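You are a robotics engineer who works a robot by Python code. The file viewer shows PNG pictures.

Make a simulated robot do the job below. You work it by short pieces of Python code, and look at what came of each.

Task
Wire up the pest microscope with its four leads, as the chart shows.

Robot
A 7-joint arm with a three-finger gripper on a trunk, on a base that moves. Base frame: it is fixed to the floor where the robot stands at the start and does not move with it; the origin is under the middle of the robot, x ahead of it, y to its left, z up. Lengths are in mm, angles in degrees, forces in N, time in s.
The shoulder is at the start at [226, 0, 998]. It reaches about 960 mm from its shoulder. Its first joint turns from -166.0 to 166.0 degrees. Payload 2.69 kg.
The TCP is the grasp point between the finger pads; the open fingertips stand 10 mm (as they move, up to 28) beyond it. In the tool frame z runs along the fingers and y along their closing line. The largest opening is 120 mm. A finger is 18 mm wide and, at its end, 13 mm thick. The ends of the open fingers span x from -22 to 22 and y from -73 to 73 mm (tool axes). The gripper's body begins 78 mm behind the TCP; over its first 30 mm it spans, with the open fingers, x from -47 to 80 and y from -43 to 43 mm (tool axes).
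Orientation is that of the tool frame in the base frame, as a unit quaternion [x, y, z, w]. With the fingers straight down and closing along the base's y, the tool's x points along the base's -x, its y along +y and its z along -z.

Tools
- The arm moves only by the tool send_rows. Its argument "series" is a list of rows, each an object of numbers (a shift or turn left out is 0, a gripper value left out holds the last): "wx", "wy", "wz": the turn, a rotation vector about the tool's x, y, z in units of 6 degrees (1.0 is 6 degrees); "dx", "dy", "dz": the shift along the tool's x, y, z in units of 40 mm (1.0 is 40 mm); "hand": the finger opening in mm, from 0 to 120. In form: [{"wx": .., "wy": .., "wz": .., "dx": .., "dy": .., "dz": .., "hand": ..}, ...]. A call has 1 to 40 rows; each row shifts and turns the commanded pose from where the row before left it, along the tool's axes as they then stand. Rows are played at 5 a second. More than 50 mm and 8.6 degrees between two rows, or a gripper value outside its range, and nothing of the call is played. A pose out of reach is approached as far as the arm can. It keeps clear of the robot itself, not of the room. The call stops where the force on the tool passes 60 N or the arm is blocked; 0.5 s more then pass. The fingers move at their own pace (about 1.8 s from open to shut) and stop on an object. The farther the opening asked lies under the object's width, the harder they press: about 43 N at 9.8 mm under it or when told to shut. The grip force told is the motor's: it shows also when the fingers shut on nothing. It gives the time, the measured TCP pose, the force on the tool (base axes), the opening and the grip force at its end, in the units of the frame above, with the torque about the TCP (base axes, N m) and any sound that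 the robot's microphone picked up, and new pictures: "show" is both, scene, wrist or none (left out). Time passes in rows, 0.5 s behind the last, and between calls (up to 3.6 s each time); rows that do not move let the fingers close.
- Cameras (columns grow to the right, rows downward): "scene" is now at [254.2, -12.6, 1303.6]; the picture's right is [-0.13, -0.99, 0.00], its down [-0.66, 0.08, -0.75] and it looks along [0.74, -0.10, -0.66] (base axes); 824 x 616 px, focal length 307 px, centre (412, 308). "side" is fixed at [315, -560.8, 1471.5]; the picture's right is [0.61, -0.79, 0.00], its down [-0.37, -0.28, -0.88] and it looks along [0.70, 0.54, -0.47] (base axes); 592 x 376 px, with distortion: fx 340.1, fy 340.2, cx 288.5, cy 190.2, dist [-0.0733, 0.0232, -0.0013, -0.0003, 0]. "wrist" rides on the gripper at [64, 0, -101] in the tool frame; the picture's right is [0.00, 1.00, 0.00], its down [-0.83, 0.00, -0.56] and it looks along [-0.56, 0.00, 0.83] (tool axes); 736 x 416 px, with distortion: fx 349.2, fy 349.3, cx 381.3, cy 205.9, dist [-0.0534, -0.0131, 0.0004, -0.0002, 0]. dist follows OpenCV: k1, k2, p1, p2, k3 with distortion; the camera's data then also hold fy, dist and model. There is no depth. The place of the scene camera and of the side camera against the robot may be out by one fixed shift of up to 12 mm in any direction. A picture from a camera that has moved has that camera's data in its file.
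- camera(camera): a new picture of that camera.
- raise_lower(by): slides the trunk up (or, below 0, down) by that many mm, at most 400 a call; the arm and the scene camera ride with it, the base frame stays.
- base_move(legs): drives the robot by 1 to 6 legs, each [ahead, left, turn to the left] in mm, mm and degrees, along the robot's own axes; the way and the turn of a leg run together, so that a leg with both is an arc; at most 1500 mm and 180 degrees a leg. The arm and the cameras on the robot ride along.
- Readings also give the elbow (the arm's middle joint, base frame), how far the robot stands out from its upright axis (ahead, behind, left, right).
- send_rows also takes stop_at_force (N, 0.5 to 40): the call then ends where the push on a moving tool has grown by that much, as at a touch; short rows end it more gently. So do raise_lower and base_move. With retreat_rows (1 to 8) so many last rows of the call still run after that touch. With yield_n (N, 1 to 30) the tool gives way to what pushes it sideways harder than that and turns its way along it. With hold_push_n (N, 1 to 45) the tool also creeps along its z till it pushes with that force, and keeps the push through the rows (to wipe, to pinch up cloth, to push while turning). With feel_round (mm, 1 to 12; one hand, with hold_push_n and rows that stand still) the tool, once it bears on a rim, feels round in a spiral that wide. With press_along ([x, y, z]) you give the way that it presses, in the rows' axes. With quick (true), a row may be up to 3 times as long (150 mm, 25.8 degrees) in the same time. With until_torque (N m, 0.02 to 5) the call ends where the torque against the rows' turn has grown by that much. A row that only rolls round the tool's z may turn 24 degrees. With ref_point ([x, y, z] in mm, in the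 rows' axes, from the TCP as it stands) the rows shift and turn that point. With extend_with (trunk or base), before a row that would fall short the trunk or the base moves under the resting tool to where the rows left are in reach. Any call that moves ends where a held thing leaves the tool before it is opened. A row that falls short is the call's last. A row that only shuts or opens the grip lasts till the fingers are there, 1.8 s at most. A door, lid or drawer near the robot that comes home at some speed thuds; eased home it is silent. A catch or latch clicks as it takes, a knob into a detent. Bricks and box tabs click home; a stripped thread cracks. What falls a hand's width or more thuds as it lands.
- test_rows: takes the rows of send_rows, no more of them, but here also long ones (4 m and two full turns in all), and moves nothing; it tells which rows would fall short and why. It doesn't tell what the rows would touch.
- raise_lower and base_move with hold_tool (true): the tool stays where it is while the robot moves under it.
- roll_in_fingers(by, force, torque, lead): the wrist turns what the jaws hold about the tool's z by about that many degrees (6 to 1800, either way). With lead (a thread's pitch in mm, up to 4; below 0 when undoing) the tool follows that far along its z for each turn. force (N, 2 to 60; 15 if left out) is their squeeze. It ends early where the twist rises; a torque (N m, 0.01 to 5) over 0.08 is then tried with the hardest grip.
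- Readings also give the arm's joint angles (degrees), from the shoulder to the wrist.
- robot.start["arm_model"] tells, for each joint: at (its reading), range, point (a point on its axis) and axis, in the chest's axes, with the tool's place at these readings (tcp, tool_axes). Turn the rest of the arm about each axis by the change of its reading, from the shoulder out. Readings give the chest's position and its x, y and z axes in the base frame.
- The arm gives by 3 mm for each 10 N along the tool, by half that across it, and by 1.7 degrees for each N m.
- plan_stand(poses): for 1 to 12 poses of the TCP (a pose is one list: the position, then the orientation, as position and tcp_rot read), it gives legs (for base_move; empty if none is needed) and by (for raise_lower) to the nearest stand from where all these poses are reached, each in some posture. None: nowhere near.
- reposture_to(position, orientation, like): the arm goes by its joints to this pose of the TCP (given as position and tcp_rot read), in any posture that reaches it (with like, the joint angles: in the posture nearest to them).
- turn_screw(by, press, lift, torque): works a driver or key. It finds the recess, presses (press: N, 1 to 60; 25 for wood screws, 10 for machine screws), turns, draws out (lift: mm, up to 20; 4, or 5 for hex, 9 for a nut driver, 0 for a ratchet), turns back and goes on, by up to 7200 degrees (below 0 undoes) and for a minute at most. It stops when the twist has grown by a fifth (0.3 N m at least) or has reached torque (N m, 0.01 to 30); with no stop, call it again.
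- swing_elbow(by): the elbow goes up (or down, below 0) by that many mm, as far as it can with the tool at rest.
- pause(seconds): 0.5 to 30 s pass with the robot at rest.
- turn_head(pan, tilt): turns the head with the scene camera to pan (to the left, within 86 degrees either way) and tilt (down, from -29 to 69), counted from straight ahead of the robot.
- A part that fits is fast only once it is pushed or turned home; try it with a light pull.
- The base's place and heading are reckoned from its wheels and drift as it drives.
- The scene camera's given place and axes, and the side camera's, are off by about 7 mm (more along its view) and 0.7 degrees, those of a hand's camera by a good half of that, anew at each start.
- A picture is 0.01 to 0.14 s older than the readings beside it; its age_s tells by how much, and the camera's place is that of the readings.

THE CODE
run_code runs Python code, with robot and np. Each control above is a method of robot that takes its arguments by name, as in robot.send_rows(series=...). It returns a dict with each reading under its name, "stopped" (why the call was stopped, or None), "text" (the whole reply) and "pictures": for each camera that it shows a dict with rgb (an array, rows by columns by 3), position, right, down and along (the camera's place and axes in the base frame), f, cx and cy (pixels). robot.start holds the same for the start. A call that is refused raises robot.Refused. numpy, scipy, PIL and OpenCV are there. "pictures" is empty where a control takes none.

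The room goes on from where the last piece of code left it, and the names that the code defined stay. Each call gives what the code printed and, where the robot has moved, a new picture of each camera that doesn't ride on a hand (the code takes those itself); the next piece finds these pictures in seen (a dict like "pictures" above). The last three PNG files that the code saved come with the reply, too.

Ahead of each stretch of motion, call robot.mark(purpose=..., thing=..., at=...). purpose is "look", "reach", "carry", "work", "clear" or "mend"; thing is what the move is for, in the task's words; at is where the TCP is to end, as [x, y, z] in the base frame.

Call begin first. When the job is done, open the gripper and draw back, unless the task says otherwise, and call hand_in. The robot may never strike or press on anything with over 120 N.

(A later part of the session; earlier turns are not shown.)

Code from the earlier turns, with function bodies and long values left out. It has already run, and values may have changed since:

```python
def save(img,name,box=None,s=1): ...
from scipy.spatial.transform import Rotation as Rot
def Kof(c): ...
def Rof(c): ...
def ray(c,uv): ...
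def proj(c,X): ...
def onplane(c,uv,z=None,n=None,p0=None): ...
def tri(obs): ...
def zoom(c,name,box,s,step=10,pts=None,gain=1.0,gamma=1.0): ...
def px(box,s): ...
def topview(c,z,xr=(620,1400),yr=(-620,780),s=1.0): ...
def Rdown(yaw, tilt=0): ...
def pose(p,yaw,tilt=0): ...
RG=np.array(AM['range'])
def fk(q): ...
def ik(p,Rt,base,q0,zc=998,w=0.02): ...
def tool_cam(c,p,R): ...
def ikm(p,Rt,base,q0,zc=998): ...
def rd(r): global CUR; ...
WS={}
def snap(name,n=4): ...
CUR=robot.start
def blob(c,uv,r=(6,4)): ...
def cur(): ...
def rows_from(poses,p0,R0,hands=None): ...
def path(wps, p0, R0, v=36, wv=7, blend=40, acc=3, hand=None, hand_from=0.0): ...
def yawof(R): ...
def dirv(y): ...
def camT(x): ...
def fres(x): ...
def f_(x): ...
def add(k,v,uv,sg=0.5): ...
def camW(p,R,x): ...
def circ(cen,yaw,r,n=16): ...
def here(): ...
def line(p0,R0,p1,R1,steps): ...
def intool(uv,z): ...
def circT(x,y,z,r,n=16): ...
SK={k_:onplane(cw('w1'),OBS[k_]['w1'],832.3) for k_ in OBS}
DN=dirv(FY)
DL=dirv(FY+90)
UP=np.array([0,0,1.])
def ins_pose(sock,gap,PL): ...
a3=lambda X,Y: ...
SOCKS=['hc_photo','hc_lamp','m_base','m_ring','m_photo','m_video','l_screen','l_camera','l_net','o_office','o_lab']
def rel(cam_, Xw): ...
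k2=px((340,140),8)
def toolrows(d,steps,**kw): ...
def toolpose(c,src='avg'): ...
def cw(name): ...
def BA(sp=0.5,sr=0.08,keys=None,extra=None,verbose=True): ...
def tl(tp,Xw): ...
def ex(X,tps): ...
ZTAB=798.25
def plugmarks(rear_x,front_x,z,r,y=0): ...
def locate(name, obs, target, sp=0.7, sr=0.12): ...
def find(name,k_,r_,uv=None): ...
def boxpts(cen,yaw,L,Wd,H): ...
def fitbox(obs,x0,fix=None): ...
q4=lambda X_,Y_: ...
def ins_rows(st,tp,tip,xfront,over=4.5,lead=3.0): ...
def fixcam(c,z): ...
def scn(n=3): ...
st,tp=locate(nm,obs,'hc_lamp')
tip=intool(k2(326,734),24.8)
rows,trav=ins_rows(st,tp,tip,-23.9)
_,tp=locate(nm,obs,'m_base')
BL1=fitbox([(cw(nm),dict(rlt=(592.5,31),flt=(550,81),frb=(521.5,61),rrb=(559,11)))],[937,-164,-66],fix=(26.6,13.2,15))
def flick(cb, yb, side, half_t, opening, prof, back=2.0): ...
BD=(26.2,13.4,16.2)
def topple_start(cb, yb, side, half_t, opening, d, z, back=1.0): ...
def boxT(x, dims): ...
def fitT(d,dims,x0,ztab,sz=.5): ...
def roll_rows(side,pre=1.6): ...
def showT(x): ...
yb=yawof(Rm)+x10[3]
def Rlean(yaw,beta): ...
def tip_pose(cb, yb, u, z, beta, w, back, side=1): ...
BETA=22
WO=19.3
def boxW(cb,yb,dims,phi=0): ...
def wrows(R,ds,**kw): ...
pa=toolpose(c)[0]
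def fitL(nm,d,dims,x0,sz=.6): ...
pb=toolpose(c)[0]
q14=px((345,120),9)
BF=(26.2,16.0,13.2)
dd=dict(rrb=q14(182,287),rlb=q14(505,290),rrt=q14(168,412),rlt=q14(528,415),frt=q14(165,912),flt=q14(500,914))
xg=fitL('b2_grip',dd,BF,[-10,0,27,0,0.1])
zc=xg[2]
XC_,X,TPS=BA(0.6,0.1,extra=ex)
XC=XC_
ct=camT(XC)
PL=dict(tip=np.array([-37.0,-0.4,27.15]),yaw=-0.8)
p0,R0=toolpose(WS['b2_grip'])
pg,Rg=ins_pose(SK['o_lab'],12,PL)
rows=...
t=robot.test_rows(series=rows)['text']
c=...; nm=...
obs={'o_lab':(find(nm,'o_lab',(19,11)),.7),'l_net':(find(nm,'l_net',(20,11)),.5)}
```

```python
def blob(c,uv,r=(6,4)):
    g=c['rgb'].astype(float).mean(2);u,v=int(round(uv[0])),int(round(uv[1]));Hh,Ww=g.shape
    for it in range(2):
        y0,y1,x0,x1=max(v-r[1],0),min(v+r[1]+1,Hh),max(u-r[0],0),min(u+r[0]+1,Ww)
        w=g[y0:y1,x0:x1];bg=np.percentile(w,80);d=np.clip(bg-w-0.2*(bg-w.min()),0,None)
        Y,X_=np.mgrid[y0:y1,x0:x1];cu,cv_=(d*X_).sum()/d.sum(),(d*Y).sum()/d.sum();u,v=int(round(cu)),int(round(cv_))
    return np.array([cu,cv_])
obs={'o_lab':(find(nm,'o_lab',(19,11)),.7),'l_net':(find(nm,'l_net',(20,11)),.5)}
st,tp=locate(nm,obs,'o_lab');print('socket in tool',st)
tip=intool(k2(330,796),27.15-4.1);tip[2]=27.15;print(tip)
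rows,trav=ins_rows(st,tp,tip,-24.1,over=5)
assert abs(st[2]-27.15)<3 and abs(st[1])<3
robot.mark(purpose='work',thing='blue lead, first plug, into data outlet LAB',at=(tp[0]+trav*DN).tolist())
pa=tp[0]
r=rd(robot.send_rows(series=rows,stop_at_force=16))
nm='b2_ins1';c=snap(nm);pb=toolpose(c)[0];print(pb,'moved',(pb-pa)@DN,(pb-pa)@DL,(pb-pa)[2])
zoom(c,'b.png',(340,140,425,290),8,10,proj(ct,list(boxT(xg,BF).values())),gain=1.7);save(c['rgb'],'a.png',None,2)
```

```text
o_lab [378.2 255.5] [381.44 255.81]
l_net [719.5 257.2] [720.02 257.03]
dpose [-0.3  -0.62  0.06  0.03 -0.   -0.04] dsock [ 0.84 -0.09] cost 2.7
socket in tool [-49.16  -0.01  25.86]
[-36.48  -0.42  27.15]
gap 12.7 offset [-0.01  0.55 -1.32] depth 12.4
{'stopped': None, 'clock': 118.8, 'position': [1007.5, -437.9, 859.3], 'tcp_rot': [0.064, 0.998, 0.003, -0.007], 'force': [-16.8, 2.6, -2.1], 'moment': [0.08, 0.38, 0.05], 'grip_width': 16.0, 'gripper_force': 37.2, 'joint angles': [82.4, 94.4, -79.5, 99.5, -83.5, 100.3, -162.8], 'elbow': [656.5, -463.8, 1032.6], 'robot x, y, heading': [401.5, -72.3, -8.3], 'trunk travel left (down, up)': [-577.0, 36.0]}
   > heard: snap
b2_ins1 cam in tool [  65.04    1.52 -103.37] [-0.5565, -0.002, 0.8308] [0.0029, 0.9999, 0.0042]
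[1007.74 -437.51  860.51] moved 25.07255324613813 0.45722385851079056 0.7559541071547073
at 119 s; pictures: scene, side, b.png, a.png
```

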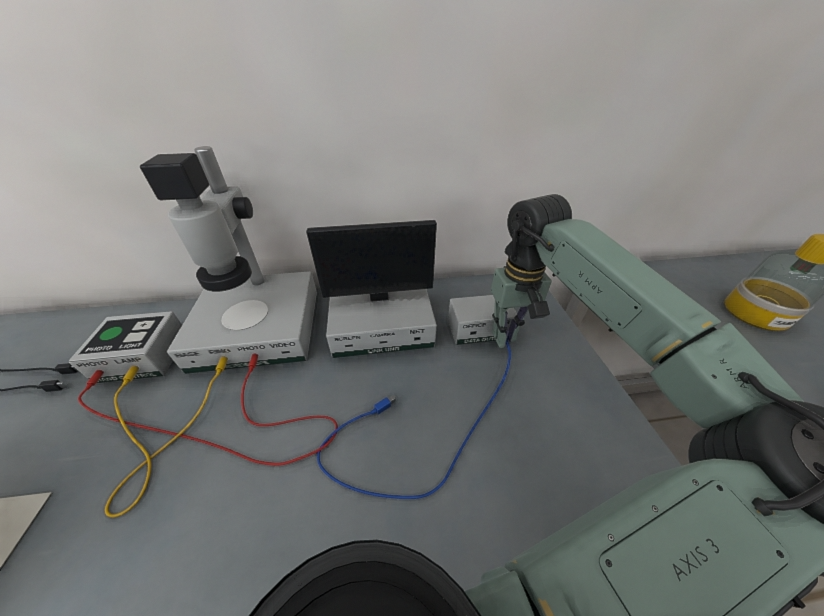

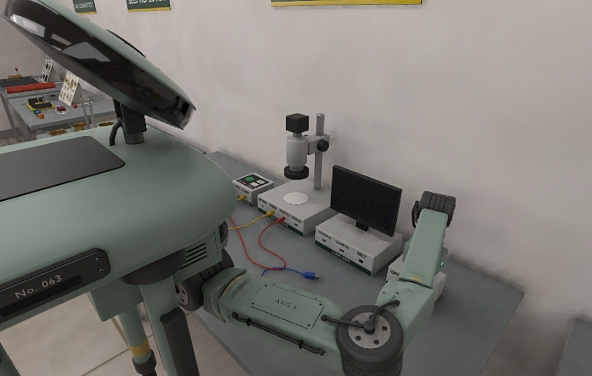

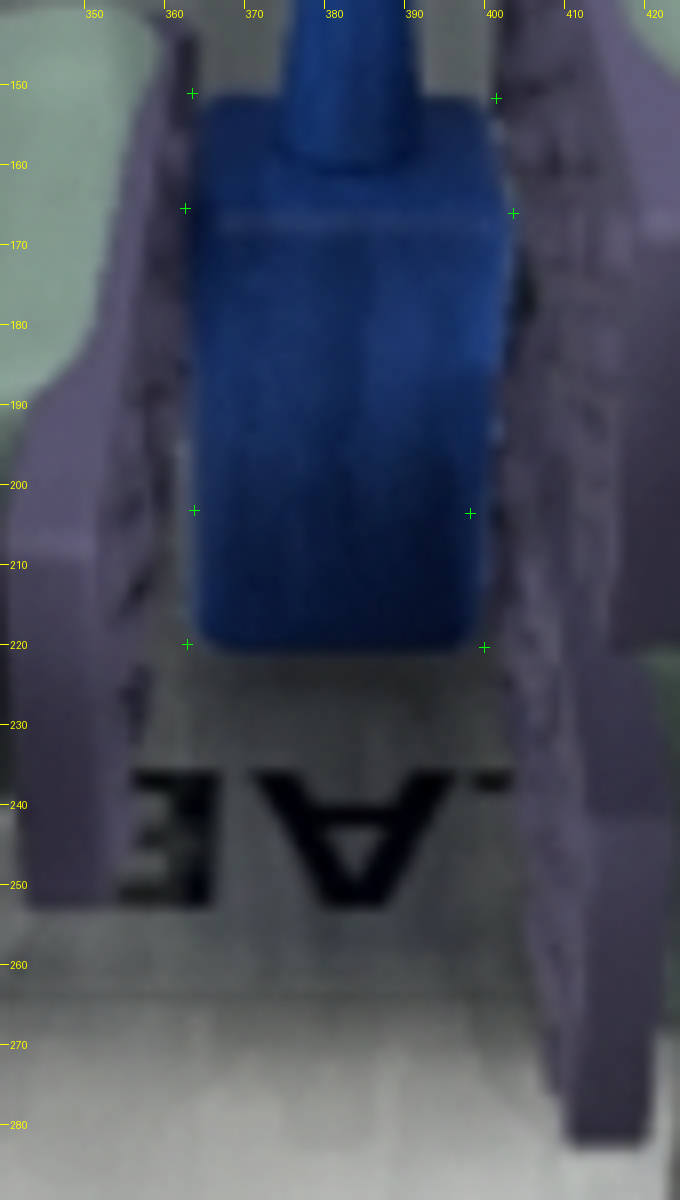

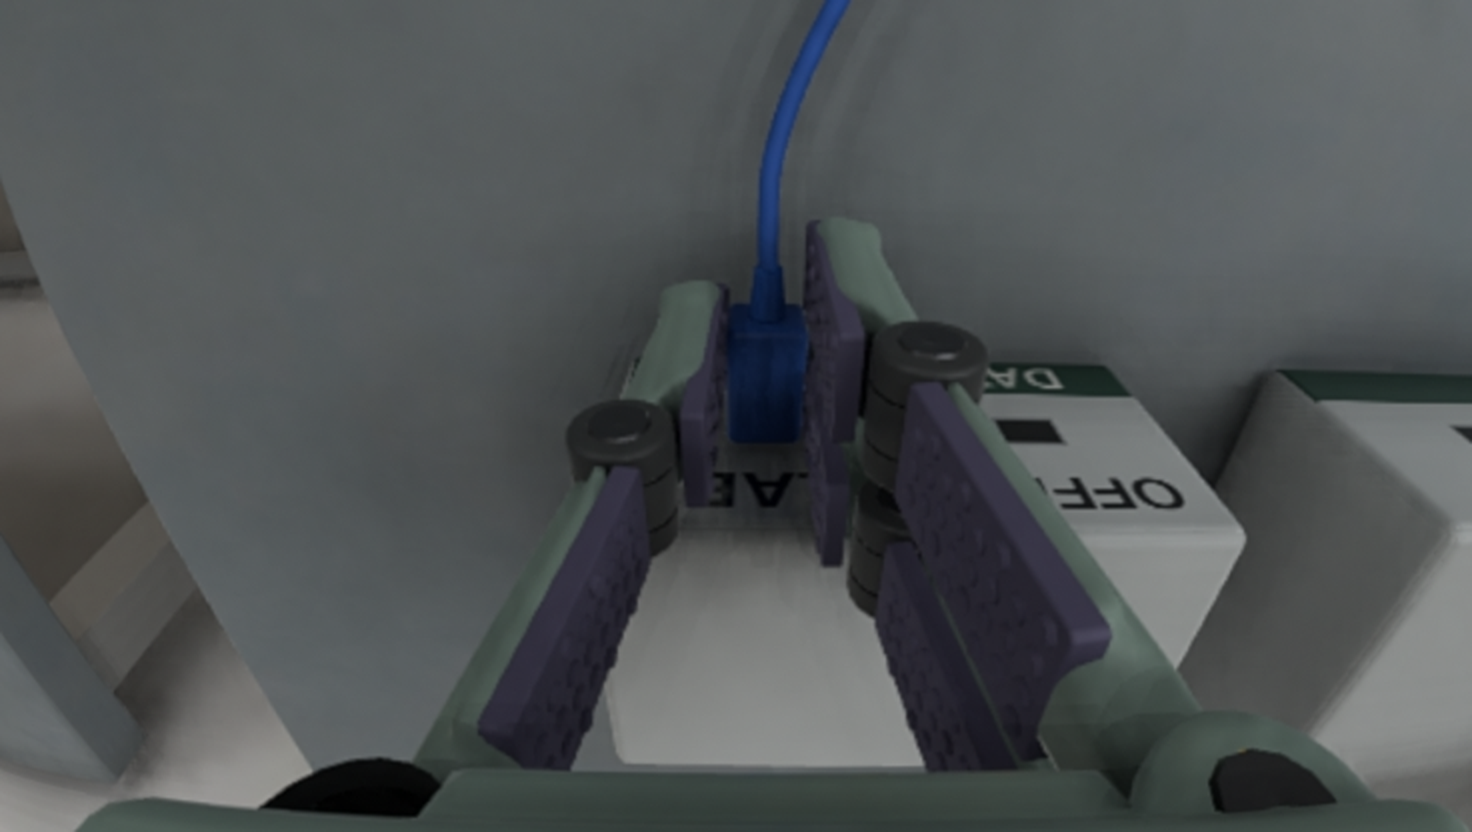

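```python
robot.mark(purpose='work',thing='blue lead plug in Data outlet LAB (light pull check)',at=[1001.5,-436.8,860.3])
r=rd(robot.send_rows(series=toolrows([6.3,0,0],[2,2,1.5])+[{},{}],show='wrist'))
snap('b2pull');zoom(WS['b2pull'],'a.png',(280,60,480,260),4)
```

```text
{'stopped': None, 'clock': 119.9, 'position': [1007.1, -437.7, 858.8], 'tcp_rot': [0.065, 0.998, 0.001, 0.002], 'force': [3.0, -0.9, -3.6], 'moment': [-0.03, 0.06, 0.0], 'grip_width': 16.0, 'gripper_force': 37.6, 'joint angles': [83.2, 94.3, -79.2, 100.5, -83.8, 99.6, -162.6], 'elbow': [652.3, -464.0, 1030.8], 'robot x, y, heading': [401.7, -72.3, -8.3], 'trunk travel left (down, up)': [-577.0, 36.0]}
   > mean force: [2.04, -0.71, -3.26]
b2pull cam in tool [  65.05    1.76 -103.95] [-0.5548, 0.0009, 0.832] [0.0052, 1.0, 0.0023]
at 120 s; pictures: scene, side, a.png
```

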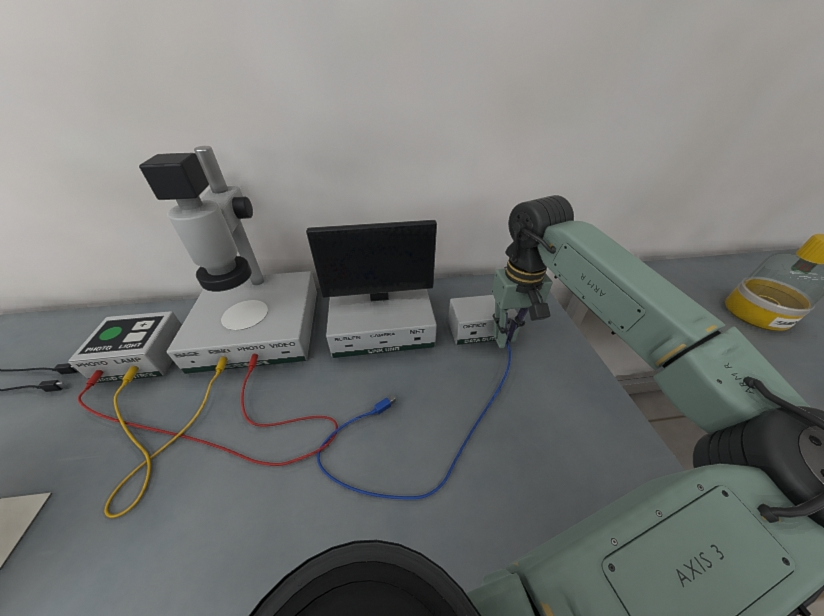

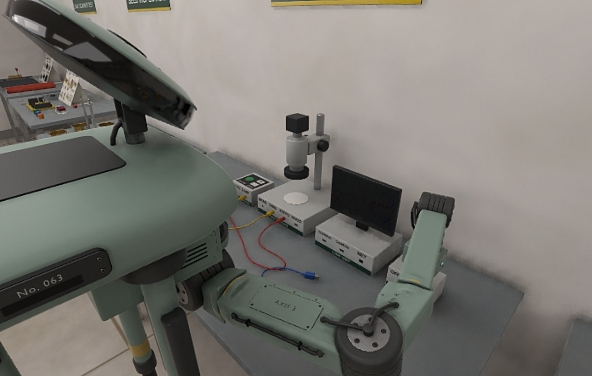

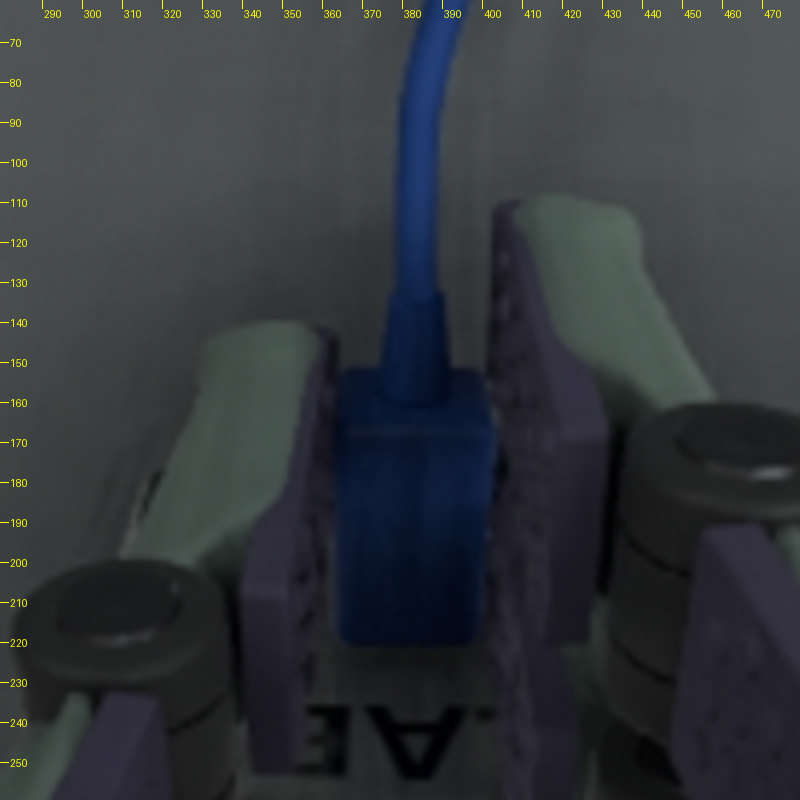

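```python
S=scn(4)
topview(S,ZTAB+8,xr=(880,1010),yr=(-230,-100),s=7).save('a.png')
zoom(S,'b.png',(355,380,415,430),14)
topview(S,ZTAB+3,xr=(700,1150),yr=(-520,200),s=1.5).save('c.png')
```

```text
at 120 s; pictures: a.png, b.png, c.png
```

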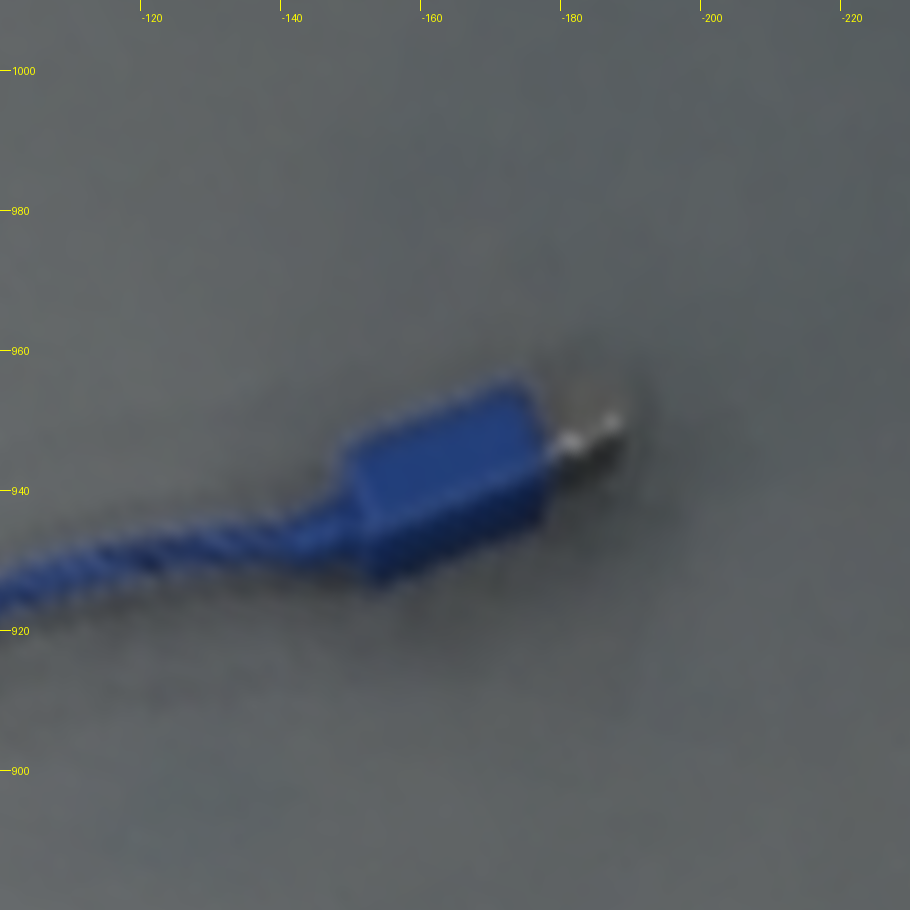

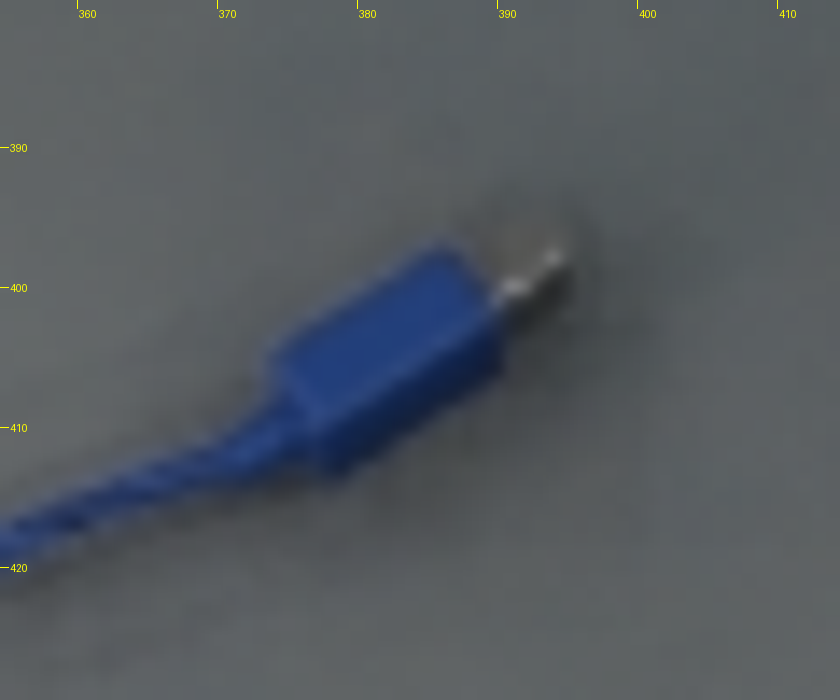

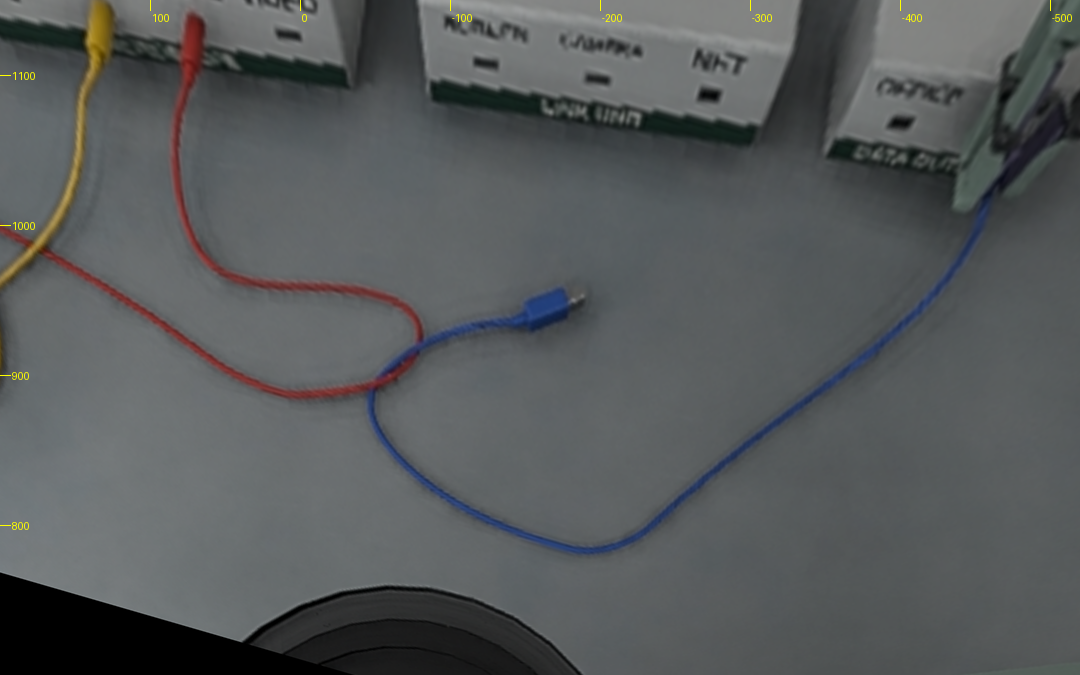

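```python
q=px((355,380),14)
d=dict(flt=q(447,240),frt=q(497,303),rlt=q(266,357),rrt=q(312,422),rrb=q(330,488),frb=q(506,366))
xf=fitbox([(S,d)],[942,-164,-67,26,13,16])
xe=fitbox([(S,d)],[942,-164,-67],fix=BD)
xl=fitbox([(S,d)],[942,-164,-67],fix=BF)
B=boxW(xe[:2],xe[2],BD)
zoom(S,'a.png',(355,380,415,430),14,pts=[proj(S,v) for v in B.values()])
print(BD,BF,BL1)
```

```text
box [ 940.94 -163.35  -68.07   27.66   11.61   15.1 ] maxres 0.3
box [ 940.74 -163.17  -68.32] maxres 0.8
box [ 942.46 -163.17  -68.94] maxres 1.3
(26.2, 13.4, 16.2) (26.2, 16.0, 13.2) [ 942.1  -164.    -66.94]
at 120 s; pictures: a.png
```

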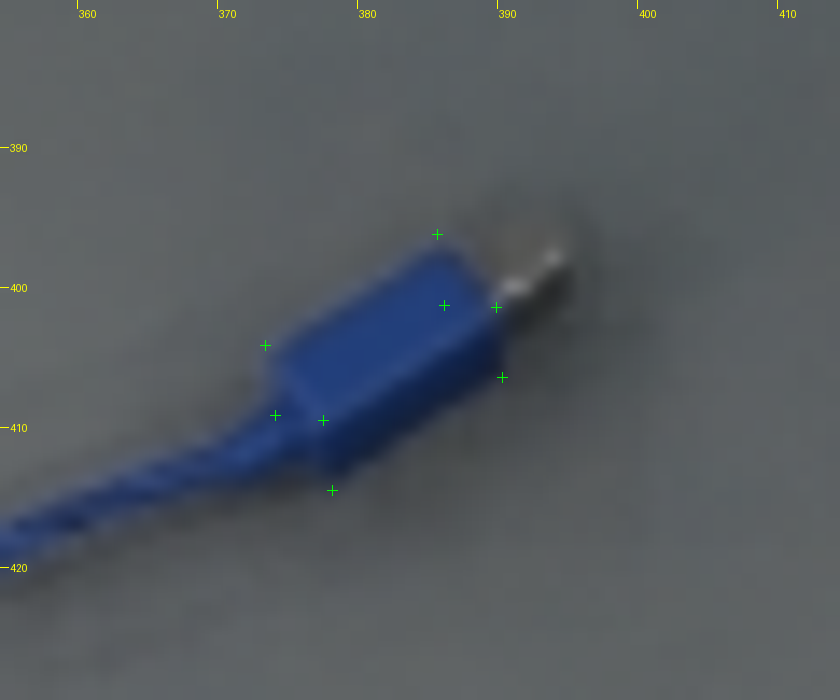

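```python
cb=np.array([941.2,-163.5,0]);yb=-67.8
p0=np.array(CUR['position']);R0=Rot.from_quat(CUR['tcp_rot'])
pre,Rl=tip_pose(cb,yb,u=1.4,z=27,beta=BETA,w=WO,back=10.6)
print(pre,Rl.as_quat())
wps=[(p0-12*DN+58*UP,R0),(pre+55*UP+10*dirv(yb+90)*0,Rl),(pre,Rl)]
rows,poses=path(wps,p0,R0,v=38,wv=7,blend=[30,35],hand=19.1,hand_from=0.35)
print(len(rows))
t=robot.test_rows(series=rows);print(t['text'])
q=np.array(CUR['joint angles'],float)
for pp,RR in poses[::2]+[poses[-1]]:
    q,e,el,m=ikm(pp,RR,CUR['robot x, y, heading'],q);print(np.round(pp),round(yawof(RR)),np.round(q),round(e,1),np.round(el),round(m))
```

```text
[ 919.98 -160.71  849.84] [0.55 0.81 0.16 0.11]
16
would fall short: row 13, 14, 15 (row 13: joint 4 at its end (1 is at the shoulder); short by 7.0 mm and 2.0 degrees; the last pose is in reach with the trunk moved by -100.0 mm; with extend_with the robot looks for a place from which the rows are in reach)
[1005. -437.  868.] -7 [  84.   97.  -81.  101.  -81.   98. -163.] 0.0 [ 648. -463. 1049.] 9
[ 995. -429.  909.] -7 [  85.  101.  -77.  101.  -76.  100. -162.] 0.0 [ 640. -458. 1075.] 10
[ 981. -385.  915.] -19 [  89.  103.  -76.  109.  -71.   95. -146.] 0.0 [ 617. -456. 1086.] 20
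[ 966. -328.  912.] -31 [  92.  100.  -72.  120.  -70.   91. -126.] 0.0 [ 599. -458. 1072.] 24
[ 950. -271.  910.] -44 [  93.   97.  -69.  130.  -70.   88. -104.] 0.0 [ 590. -460. 1055.] 17
[ 934. -214.  907.] -56 [ 92.  95. -65. 140. -72.  85. -81.] 0.0 [ 593. -463. 1041.] 7
[ 923. -171.  900.] -68 [ 93. 100. -65. 147. -73.  75. -62.] 5.2 [ 588. -456. 1077.] 0
[ 920. -161.  859.] -68 [ 92. 108. -75. 147. -75.  64. -63.] 22.9 [ 596. -446. 1116.] 0
[ 920. -161.  850.] -68 [ 92. 108. -77. 147. -77.  63. -63.] 25.0 [ 599. -446. 1117.] 0
at 120 s; pictures: scene, side
```

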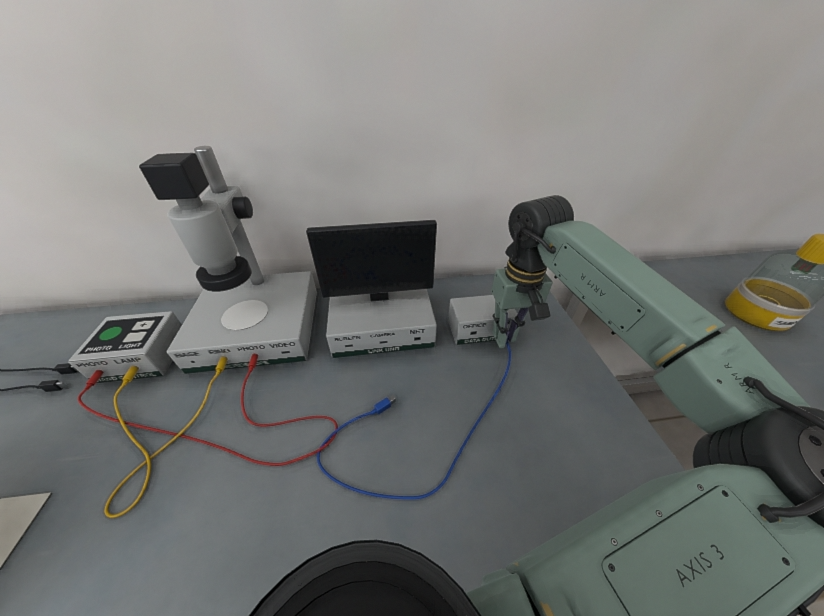

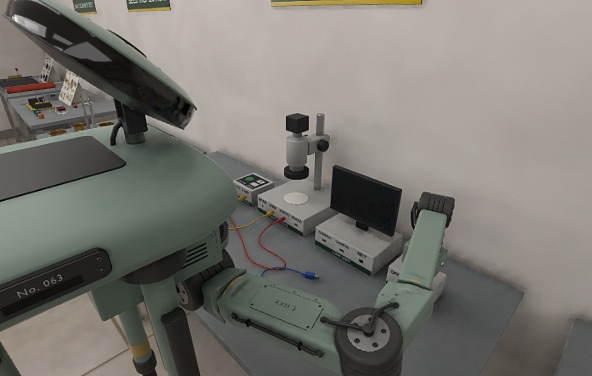

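```python
print(RG)
PLb=dict(tip=np.array([-37,-0.4,27.15]),yaw=-0.8);PLk=dict(tip=np.array([-34,0,26.]),yaw=0)
T={}
T['b1']=tip_pose(cb,yb,u=12,z=12,beta=BETA,w=WO,back=10.6)
T['b1pre']=(pre+55*UP,Rl)
T['net']=ins_pose(SK['l_net'],-13,PLb)
T['k1']=tip_pose(np.array([1154.9,430.3,0]),-98.4,u=2,z=25,beta=BETA,w=22,back=10.6)
T['video']=ins_pose(SK['m_video'],-10,PLk)
T['k2']=tip_pose(np.array([1194.3,423.7,0]),-99,u=12,z=12,beta=BETA,w=22,back=10.6)
T['cam']=ins_pose(SK['l_camera'],-10,PLk)
def chain(base,q0,verbose=False):
    q=q0.copy();pr=(p0+58*UP,R0);out={}
    for k_,(pp,RR) in T.items():
        for p_,R_ in line(pr[0],pr[1],pp,RR,[1]*4):
            q,e,el,m=ikm(p_,R_,base,q)
        pr=(pp,RR);out[k_]=(round(m),round(e))
        if verbose: print(k_,np.round(q),round(e,1),np.round(el),round(m))
    return out
q0=np.array(CUR['joint angles'],float)
for bx in (370,400):
  for by in (20,60,100):
    for bh in (-8.3,0,8):
        print((bx,by,bh),chain((bx,by,bh),q0))
```

```text
[[-164.  164.]
 [ -66.  124.]
 [-147.  147.]
 [   2.  147.]
 [-164.  164.]
 [-115.  115.]
 [-172.  172.]]
(370, 20, -8.3) {'b1': (7, 0), 'b1pre': (10, 0), 'net': (20, 0), 'k1': (25, 0), 'video': (22, 0), 'k2': (28, 0), 'cam': (22, 0)}
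(370, 20, 0) {'b1': (10, 0), 'b1pre': (13, 0), 'net': (16, 0), 'k1': (25, 0), 'video': (23, 0), 'k2': (27, 0), 'cam': (22, 0)}
(370, 20, 8) {'b1': (14, 0), 'b1pre': (17, 0), 'net': (11, 0), 'k1': (25, 0), 'video': (22, 0), 'k2': (27, 0), 'cam': (22, 0)}
(370, 60, -8.3) {'b1': (12, 0), 'b1pre': (14, 0), 'net': (14, 0), 'k1': (25, 0), 'video': (22, 0), 'k2': (27, 0), 'cam': (22, 0)}
(370, 60, 0) {'b1': (15, 0), 'b1pre': (18, 0), 'net': (10, 0), 'k1': (25, 0), 'video': (22, 0), 'k2': (27, 0), 'cam': (20, 0)}
(370, 60, 8) {'b1': (20, 0), 'b1pre': (22, 0), 'net': (5, 0), 'k1': (25, 0), 'video': (22, 0), 'k2': (27, 0), 'cam': (16, 0)}
(370, 100, -8.3) {'b1': (16, 0), 'b1pre': (19, 0), 'net': (9, 0), 'k1': (25, 0), 'video': (22, 0), 'k2': (27, 0), 'cam': (19, 0)}
(370, 100, 0) {'b1': (21, 0), 'b1pre': (23, 0), 'net': (4, 0), 'k1': (25, 0), 'video': (22, 0), 'k2': (27, 0), 'cam': (14, 0)}
(370, 100, 8) {'b1': (25, 0), 'b1pre': (28, 0), 'net': (0, 6), 'k1': (25, 0), 'video': (22, 0), 'k2': (27, 0), 'cam': (10, 0)}
(400, 20, -8.3) {'b1': (3, 0), 'b1pre': (6, 0), 'net': (21, 0), 'k1': (24, 0), 'video': (23, 0), 'k2': (27, 0), 'cam': (22, 0)}
(400, 20, 0) {'b1': (7, 0), 'b1pre': (9, 0), 'net': (16, 0), 'k1': (24, 0), 'video': (23, 0), 'k2': (26, 0), 'cam': (22, 0)}
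(400, 20, 8) {'b1': (11, 0), 'b1pre': (13, 0), 'net': (12, 0), 'k1': (24, 0), 'video': (23, 0), 'k2': (26, 0), 'cam': (22, 0)}
(400, 60, -8.3) {'b1': (8, 0), 'b1pre': (10, 0), 'net': (15, 0), 'k1': (24, 0), 'video': (23, 0), 'k2': (26, 0), 'cam': (22, 0)}
(400, 60, 0) {'b1': (12, 0), 'b1pre': (14, 0), 'net': (11, 0), 'k1': (24, 0), 'video': (23, 0), 'k2': (26, 0), 'cam': (21, 0)}
(400, 60, 8) {'b1': (16, 0), 'b1pre': (19, 0), 'net': (6, 0), 'k1': (24, 0), 'video': (23, 0), 'k2': (26, 0), 'cam': (17, 0)}
(400, 100, -8.3) {'b1': (13, 0), 'b1pre': (15, 0), 'net': (9, 0), 'k1': (24, 0), 'video': (23, 0), 'k2': (26, 0), 'cam': (20, 0)}
(400, 100, 0) {'b1': (17, 0), 'b1pre': (20, 0), 'net': (4, 0), 'k1': (24, 0), 'video': (23, 0), 'k2': (26, 0), 'cam': (15, 0)}
(400, 100, 8) {'b1': (22, 0), 'b1pre': (25, 0), 'net': (0, 2), 'k1': (24, 0), 'video': (23, 0), 'k2': (26, 0), 'cam': (11, 0)}
at 120 s; pictures: none, as the robot has not moved
```

```python
ps=[list(map(float,pp))+list(map(float,RR.as_quat())) for pp,RR in T.values()]
r=robot.plan_stand(poses=ps);print(r['text'])
print(CUR['text'])
print(chain((401.7,-72.3,-8.3),q0,True))
print(chain((379,47,-8.3),q0,True))
```

```text
legs: [[0.0, 225.0, 0.0]]
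by: 0.0
clock: 119.9
position: [1007.1, -437.7, 858.8]
tcp_rot: [0.065, 0.998, 0.001, 0.002]
force: [3.0, -0.9, -3.6]
mean force: [2.04, -0.71, -3.26]
moment: [-0.03, 0.06, 0.0]
grip_width: 16.0
gripper_force: 37.6
joint angles: [83.2, 94.3, -79.2, 100.5, -83.8, 99.6, -162.6]
elbow: [652.3, -464.0, 1030.8]
joints allow a turn about the tool's z of: [310.0, -10.0]
trunk travel left (down, up): [-577.0, 36.0]
robot x, y, heading: [401.7, -72.3, -8.3]
stands out: [698.0, 306.0, 306.0, 413.0]
chest position: [527.1, -90.7, 998.4]
chest axes: [[0.9896, -0.1436, -0.0004], [0.1436, 0.9896, 0.0001], [0.0004, -0.0002, 1.0]]
head pan, tilt: [-7.3, 41.6]
b1 [ 89. 106. -81. 147. -82.  63. -60.] 22.3 [ 617. -450. 1105.] 0
b1pre [ 93. 103. -64. 147. -71.  73. -61.] 8.3 [ 592. -452. 1095.] 0
net [  71.  101.  -82.  115.  -76.   92. -136.] 0.0 [ 724. -445. 1073.] 23
k1 [ -43.   97.  -95.   36. -103.   89.  -11.] 0.0 [ 899.  129. 1041.] 26
video [  35.  101.  -83.  111.  -77.   92. -103.] 0.0 [ 908. -320. 1072.] 23
k2 [ -52.   94.  -86.   11. -113.   84.  -26.] 6.1 [ 861.  169. 1025.] 9
cam [  63.  101.  -82.  117.  -76.   92. -125.] 0.0 [ 772. -428. 1072.] 23
{'b1': (0, 22), 'b1pre': (0, 8), 'net': (23, 0), 'k1': (26, 0), 'video': (23, 0), 'k2': (9, 6), 'cam': (23, 0)}
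b1 [100.  88. -79. 138. -86.  78. -82.] 0.0 [ 525. -339.  990.] 9
b1pre [100.  92. -67. 136. -75.  83. -83.] 0.0 [ 522. -337. 1023.] 11
net [  75.  100.  -84.  100.  -79.   94. -155.] 0.0 [ 680. -333. 1064.] 17
k1 [ -18.   99.  -92.   69. -103.   90.   -3.] 0.0 [ 948.  110. 1053.] 25
video [  49.  101.  -83.  109.  -77.   92. -119.] 0.0 [ 825. -262. 1072.] 23
k2 [ -20.   96.  -92.   59. -105.   88.  -10.] 0.0 [ 947.  122. 1037.] 27
cam [  70.  101.  -84.  105.  -78.   93. -144.] 0.0 [ 708. -324. 1071.] 22
{'b1': (9, 0), 'b1pre': (11, 0), 'net': (17, 0), 'k1': (25, 0), 'video': (23, 0), 'k2': (27, 0), 'cam': (22, 0)}
at 120 s; pictures: scene, side
```

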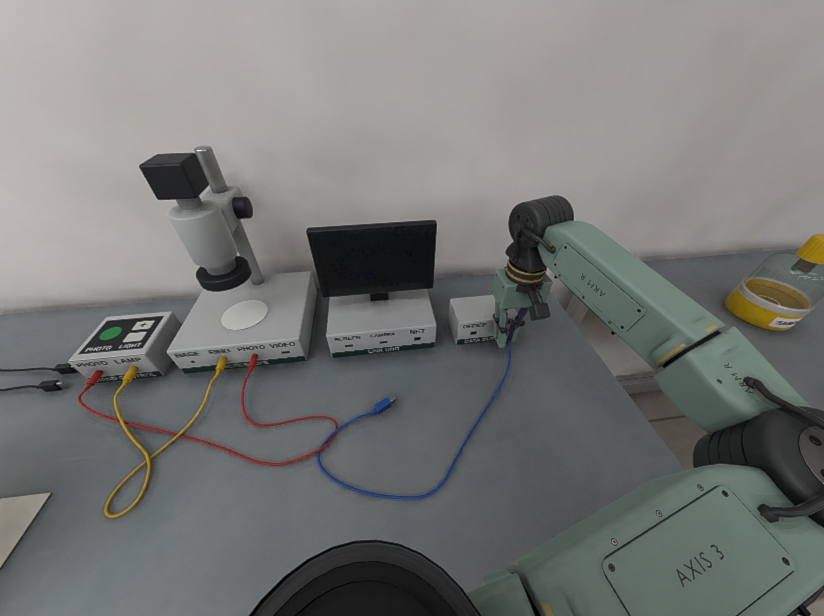

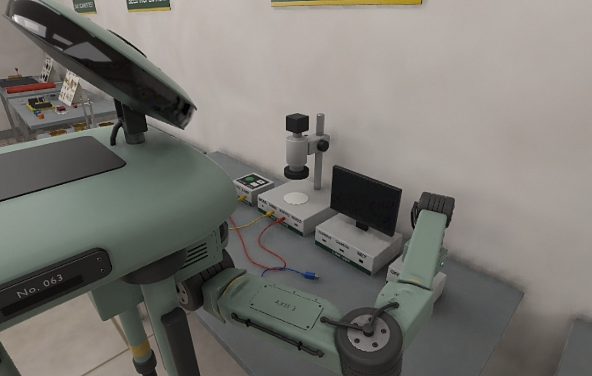

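```python
def asif(pp,RR,leg):
    bx,by,bh=CUR['robot x, y, heading'];Rb=Rot.from_euler('z',bh,degrees=True);b0=np.array([bx,by,0])
    b1=b0+Rb.apply([leg[0],leg[1],0]);Rt_=Rot.from_euler('z',-leg[2],degrees=True)
    return b0+Rt_.apply(pp-b1),Rt_*RR
for leg in ([-40,115,0],[-30,140,0],[-20,160,0],[-40,160,0]):
    out={}
    for k_,(pp,RR) in T.items():
        a_,b_=asif(pp,RR,leg);r=robot.plan_stand(poses=[list(map(float,a_))+list(map(float,b_.as_quat()))]);out[k_]=(r.get('legs'),r.get('by'))
    bx,by,bh=CUR['robot x, y, heading'];b1=np.array([bx,by,0])+Rot.from_euler('z',bh,degrees=True).apply([leg[0],leg[1],0])
    print(leg,out);print('   ',np.round(b1),chain((b1[0],b1[1],bh),q0))
```

```text
[-40, 115, 0] {'b1': ([], 0.0), 'b1pre': ([], 0.0), 'net': ([], 0.0), 'k1': ([[0.0, 75.0, 0.0]], 0.0), 'video': ([], 0.0), 'k2': ([[75.0, 75.0, 0.0]], 0.0), 'cam': ([], 0.0)}
    [379.  47.   0.] {'b1': (9, 0), 'b1pre': (12, 0), 'net': (17, 0), 'k1': (25, 0), 'video': (23, 0), 'k2': (27, 0), 'cam': (22, 0)}
[-30, 140, 0] {'b1': ([], 0.0), 'b1pre': ([], 0.0), 'net': ([], 0.0), 'k1': ([[75.0, 0.0, 0.0]], 0.0), 'video': ([], 0.0), 'k2': ([[0.0, 75.0, 0.0]], 0.0), 'cam': ([], 0.0)}
    [392.  71.   0.] {'b1': (10, 0), 'b1pre': (13, 0), 'net': (14, 0), 'k1': (24, 0), 'video': (23, 0), 'k2': (27, 0), 'cam': (22, 0)}
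[-20, 160, 0] {'b1': ([], 0.0), 'b1pre': ([], 0.0), 'net': ([], 0.0), 'k1': ([], 0.0), 'video': ([], 0.0), 'k2': ([[75.0, 0.0, 0.0]], 0.0), 'cam': ([], 0.0)}
    [405.  89.   0.] {'b1': (11, 0), 'b1pre': (13, 0), 'net': (11, 0), 'k1': (24, 0), 'video': (23, 0), 'k2': (26, 0), 'cam': (22, 0)}
[-40, 160, 0] {'b1': ([], 0.0), 'b1pre': ([], 0.0), 'net': ([], 0.0), 'k1': ([[0.0, 75.0, 0.0]], 0.0), 'video': ([], 0.0), 'k2': ([[0.0, 75.0, 0.0]], 0.0), 'cam': ([], 0.0)}
    [385.  92.   0.] {'b1': (14, 0), 'b1pre': (16, 0), 'net': (10, 0), 'k1': (24, 0), 'video': (23, 0), 'k2': (27, 0), 'cam': (21, 0)}
at 120 s; pictures: scene, side
```

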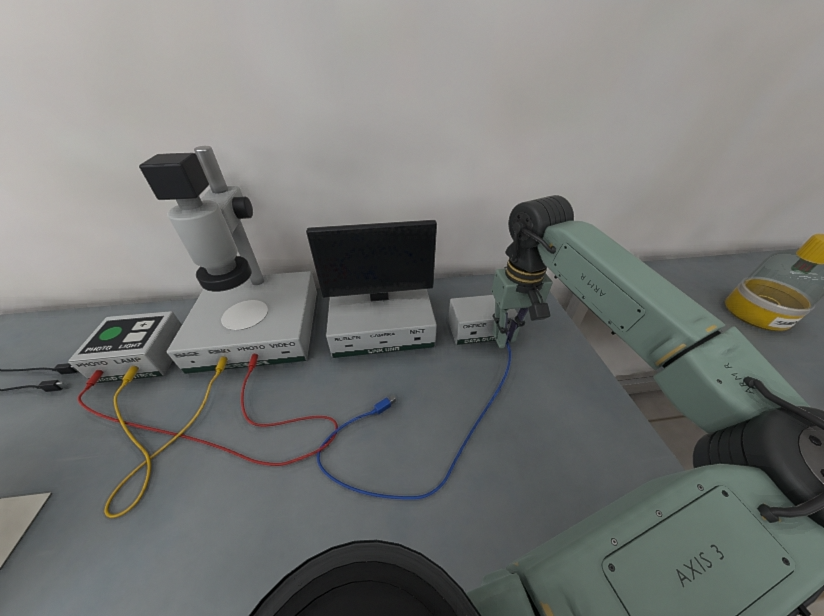

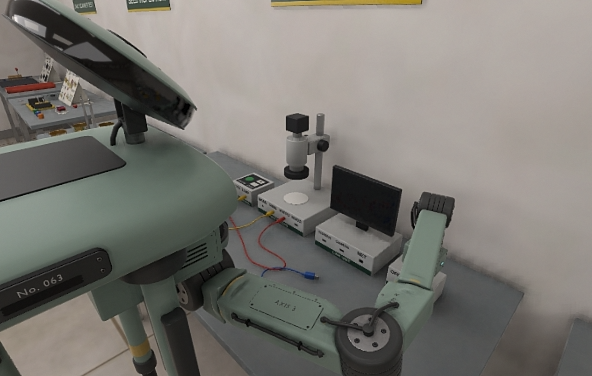

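```python
def testchain(leg,keys):
    poses=[(p0+58*UP,R0)]
    for k_ in keys:
        a_,b_=asif(*T[k_],leg)
        poses+=line(poses[-1][0],poses[-1][1],a_+60*UP,b_,[1,1,1])+[(a_,b_),(a_+60*UP,b_)]
    t=robot.test_rows(series=rows_from(poses,p0,R0));return t['text']
for leg in ([-40,115,0],[-20,160,0],[0,170,0],[0,190,0]):
    print(leg,testchain(leg,['b1','net','k1','video','k2','cam']))
```

```text
[-40, 115, 0] every row is in reach
[-20, 160, 0] every row is in reach
[0, 170, 0] every row is in reach
[0, 190, 0] every row is in reach
at 120 s; pictures: scene, side
```

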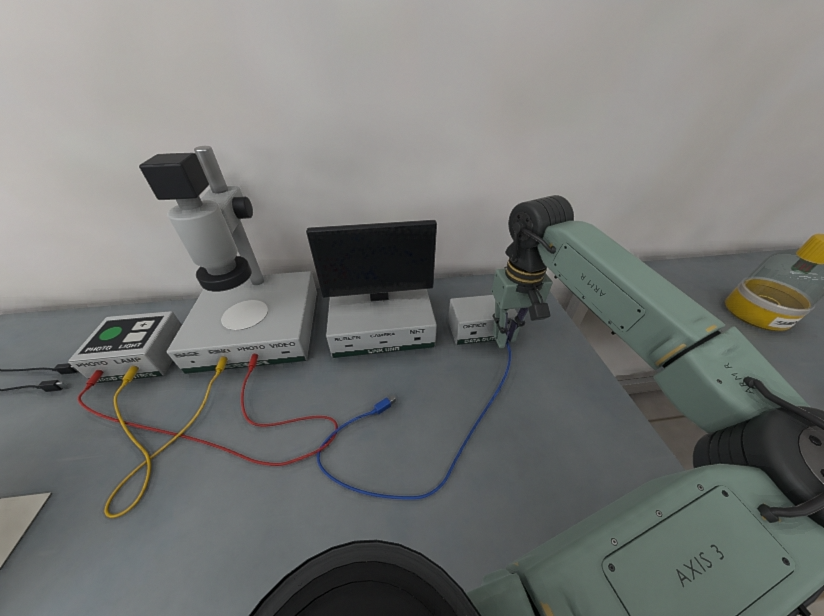

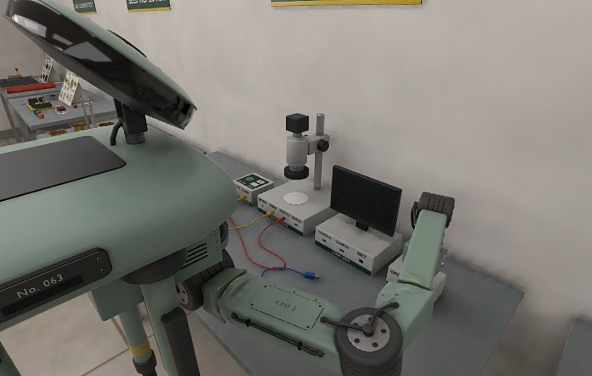

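```python
S_old=scn(6);BASE_old=list(CUR['robot x, y, heading'])
p0=np.array(CUR['position']);R0=Rot.from_quat(CUR['tcp_rot'])
goal=p0-22*DN+62*UP
robot.mark(purpose='clear',thing='blue lead plug in Data outlet LAB',at=list(map(float,goal)))
rows,_=path([(p0-6*DN+25*UP,R0),(goal,R0)],p0,R0,v=26,blend=15,acc=2)
r=rd(robot.send_rows(series=[dict(hand=25),dict(hand=34)]+rows))
if r['stopped'] is None:
    robot.mark(purpose='reach',thing='second plug of the blue lead',at=[float(pre[0]),float(pre[1]),float(pre[2])])
    r=rd(robot.base_move(legs=[[-20,155,0]]))
S=scn(6);save(S['rgb'],'a.png')
```

```text
{'stopped': None, 'clock': 122.6, 'position': [984.4, -436.2, 923.1], 'tcp_rot': [0.065, 0.998, 0.001, 0.002], 'force': [0.9, 0.1, 0.0], 'moment': [0.01, -0.01, 0.0], 'grip_width': 34.2, 'gripper_force': 0.1, 'joint angles': [86.3, 101.6, -75.6, 100.8, -75.7, 101.4, -163.5], 'elbow': [633.1, -458.8, 1078.1], 'robot x, y, heading': [401.6, -72.3, -8.3], 'trunk travel left (down, up)': [-575.0, 38.0]}
{'stopped': None, 'clock': 124.5, 'position': [989.8, -275.5, 922.8], 'tcp_rot': [0.063, 0.998, 0.001, 0.001], 'force': [0.0, -0.8, 0.4], 'moment': [0.05, 0.01, 0.0], 'grip_width': 34.2, 'gripper_force': 0.1, 'joint angles': [86.3, 101.6, -75.7, 100.8, -75.7, 101.4, -163.5], 'elbow': [637.0, -297.1, 1078.6], 'robot x, y, heading': [405.3, 83.7, -7.9], 'trunk travel left (down, up)': [-574.0, 39.0]}
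at 125 s; pictures: scene, side, a.png
```

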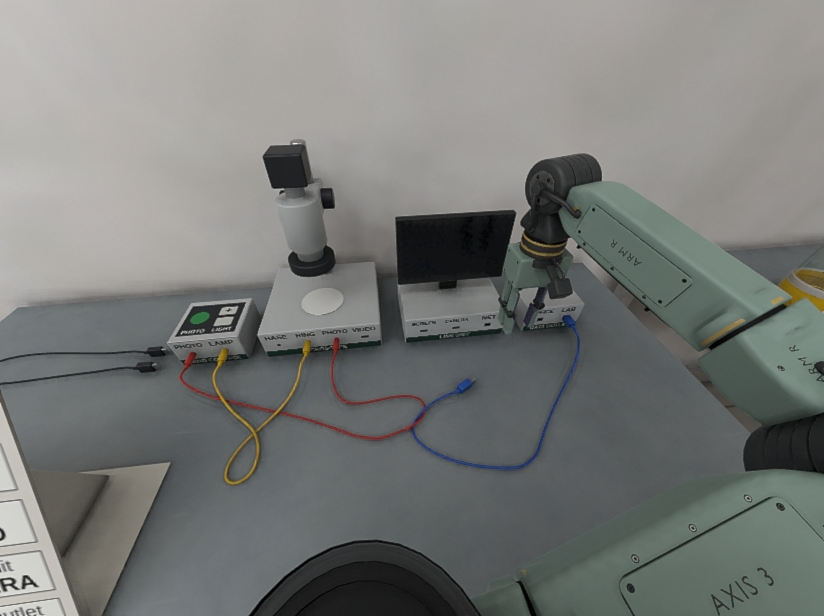

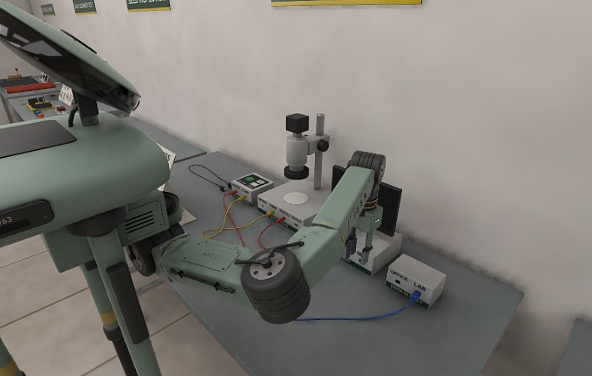

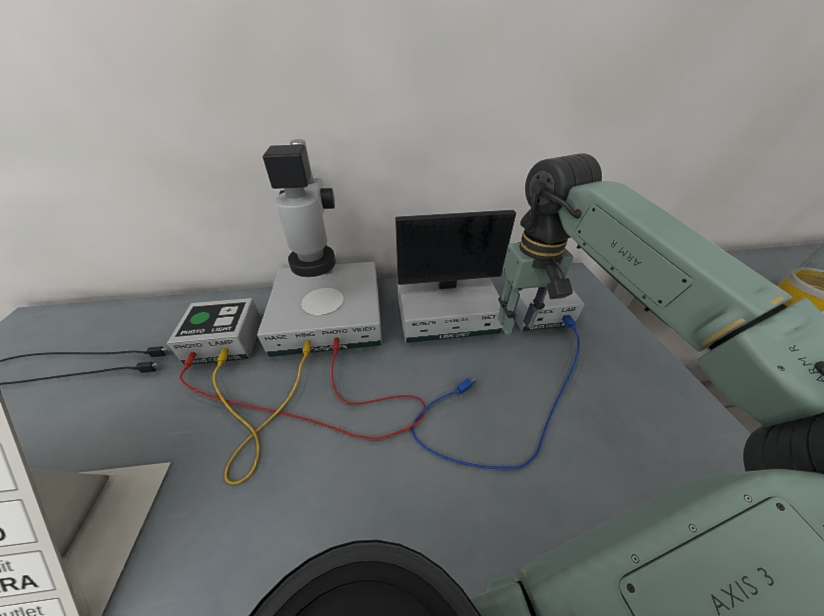

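```python
keys=['m_base','m_video','l_screen','l_camera','l_net','o_office']
uo={};un={}
for k_ in keys:
    w_=(4,3) if k_=='m_base' else (6,3)
    uo[k_]=blob(S_old,proj(S_old,SK[k_]),w_);un[k_]=blob(S,proj(S,SK[k_]),w_)
    Xo=onplane(S_old,uo[k_],834);Xn=onplane(S,un[k_],834)
    print(k_,np.round(uo[k_]-proj(S_old,SK[k_]),2),np.round(un[k_]-proj(S,SK[k_]),2),np.round(Xo-SK[k_],1),np.round(Xn-SK[k_],1))
zoom(S,'a.png',(250,300,600,370),3.5,step=20,pts=[proj(S,SK[k_]) for k_ in SK])
zoom(S,'b.png',(435,362,495,412),14)
snap('b1far');save(WS['b1far']['rgb'],'c.png',s=1.5)
```

```text
m_base [ 0.29 -0.06] [-0.85 -0.09] [ 0.  -0.5 -0. ] [ 0.7  1.7 -0. ]
m_video [ 0.12 -0.  ] [-0.7   0.04] [-0.  -0.2 -0. ] [ 0.3  1.4 -0. ]
l_screen [0.1  0.11] [-0.53  0.05] [-0.4 -0.2 -0. ] [ 0.2  1.1 -0. ]
l_camera [ 0.33 -0.03] [-0.38  0.01] [-0.1 -0.7 -0. ] [ 0.2  0.8 -0. ]
l_net [0.17 0.01] [-0.39 -0.04] [-0.1 -0.3 -0. ] [ 0.4  0.7 -0. ]
o_office [0.35 0.15] [-1.37 -0.03] [-0.6 -0.5 -0. ] [ 0.9  2.9 -0. ]
b1far cam in tool [  66.69   -0.2  -102.93] [-0.5577, -0.001, 0.83] [0.0033, 1.0, 0.0033]
at 125 s; pictures: a.png, b.png, c.png
```

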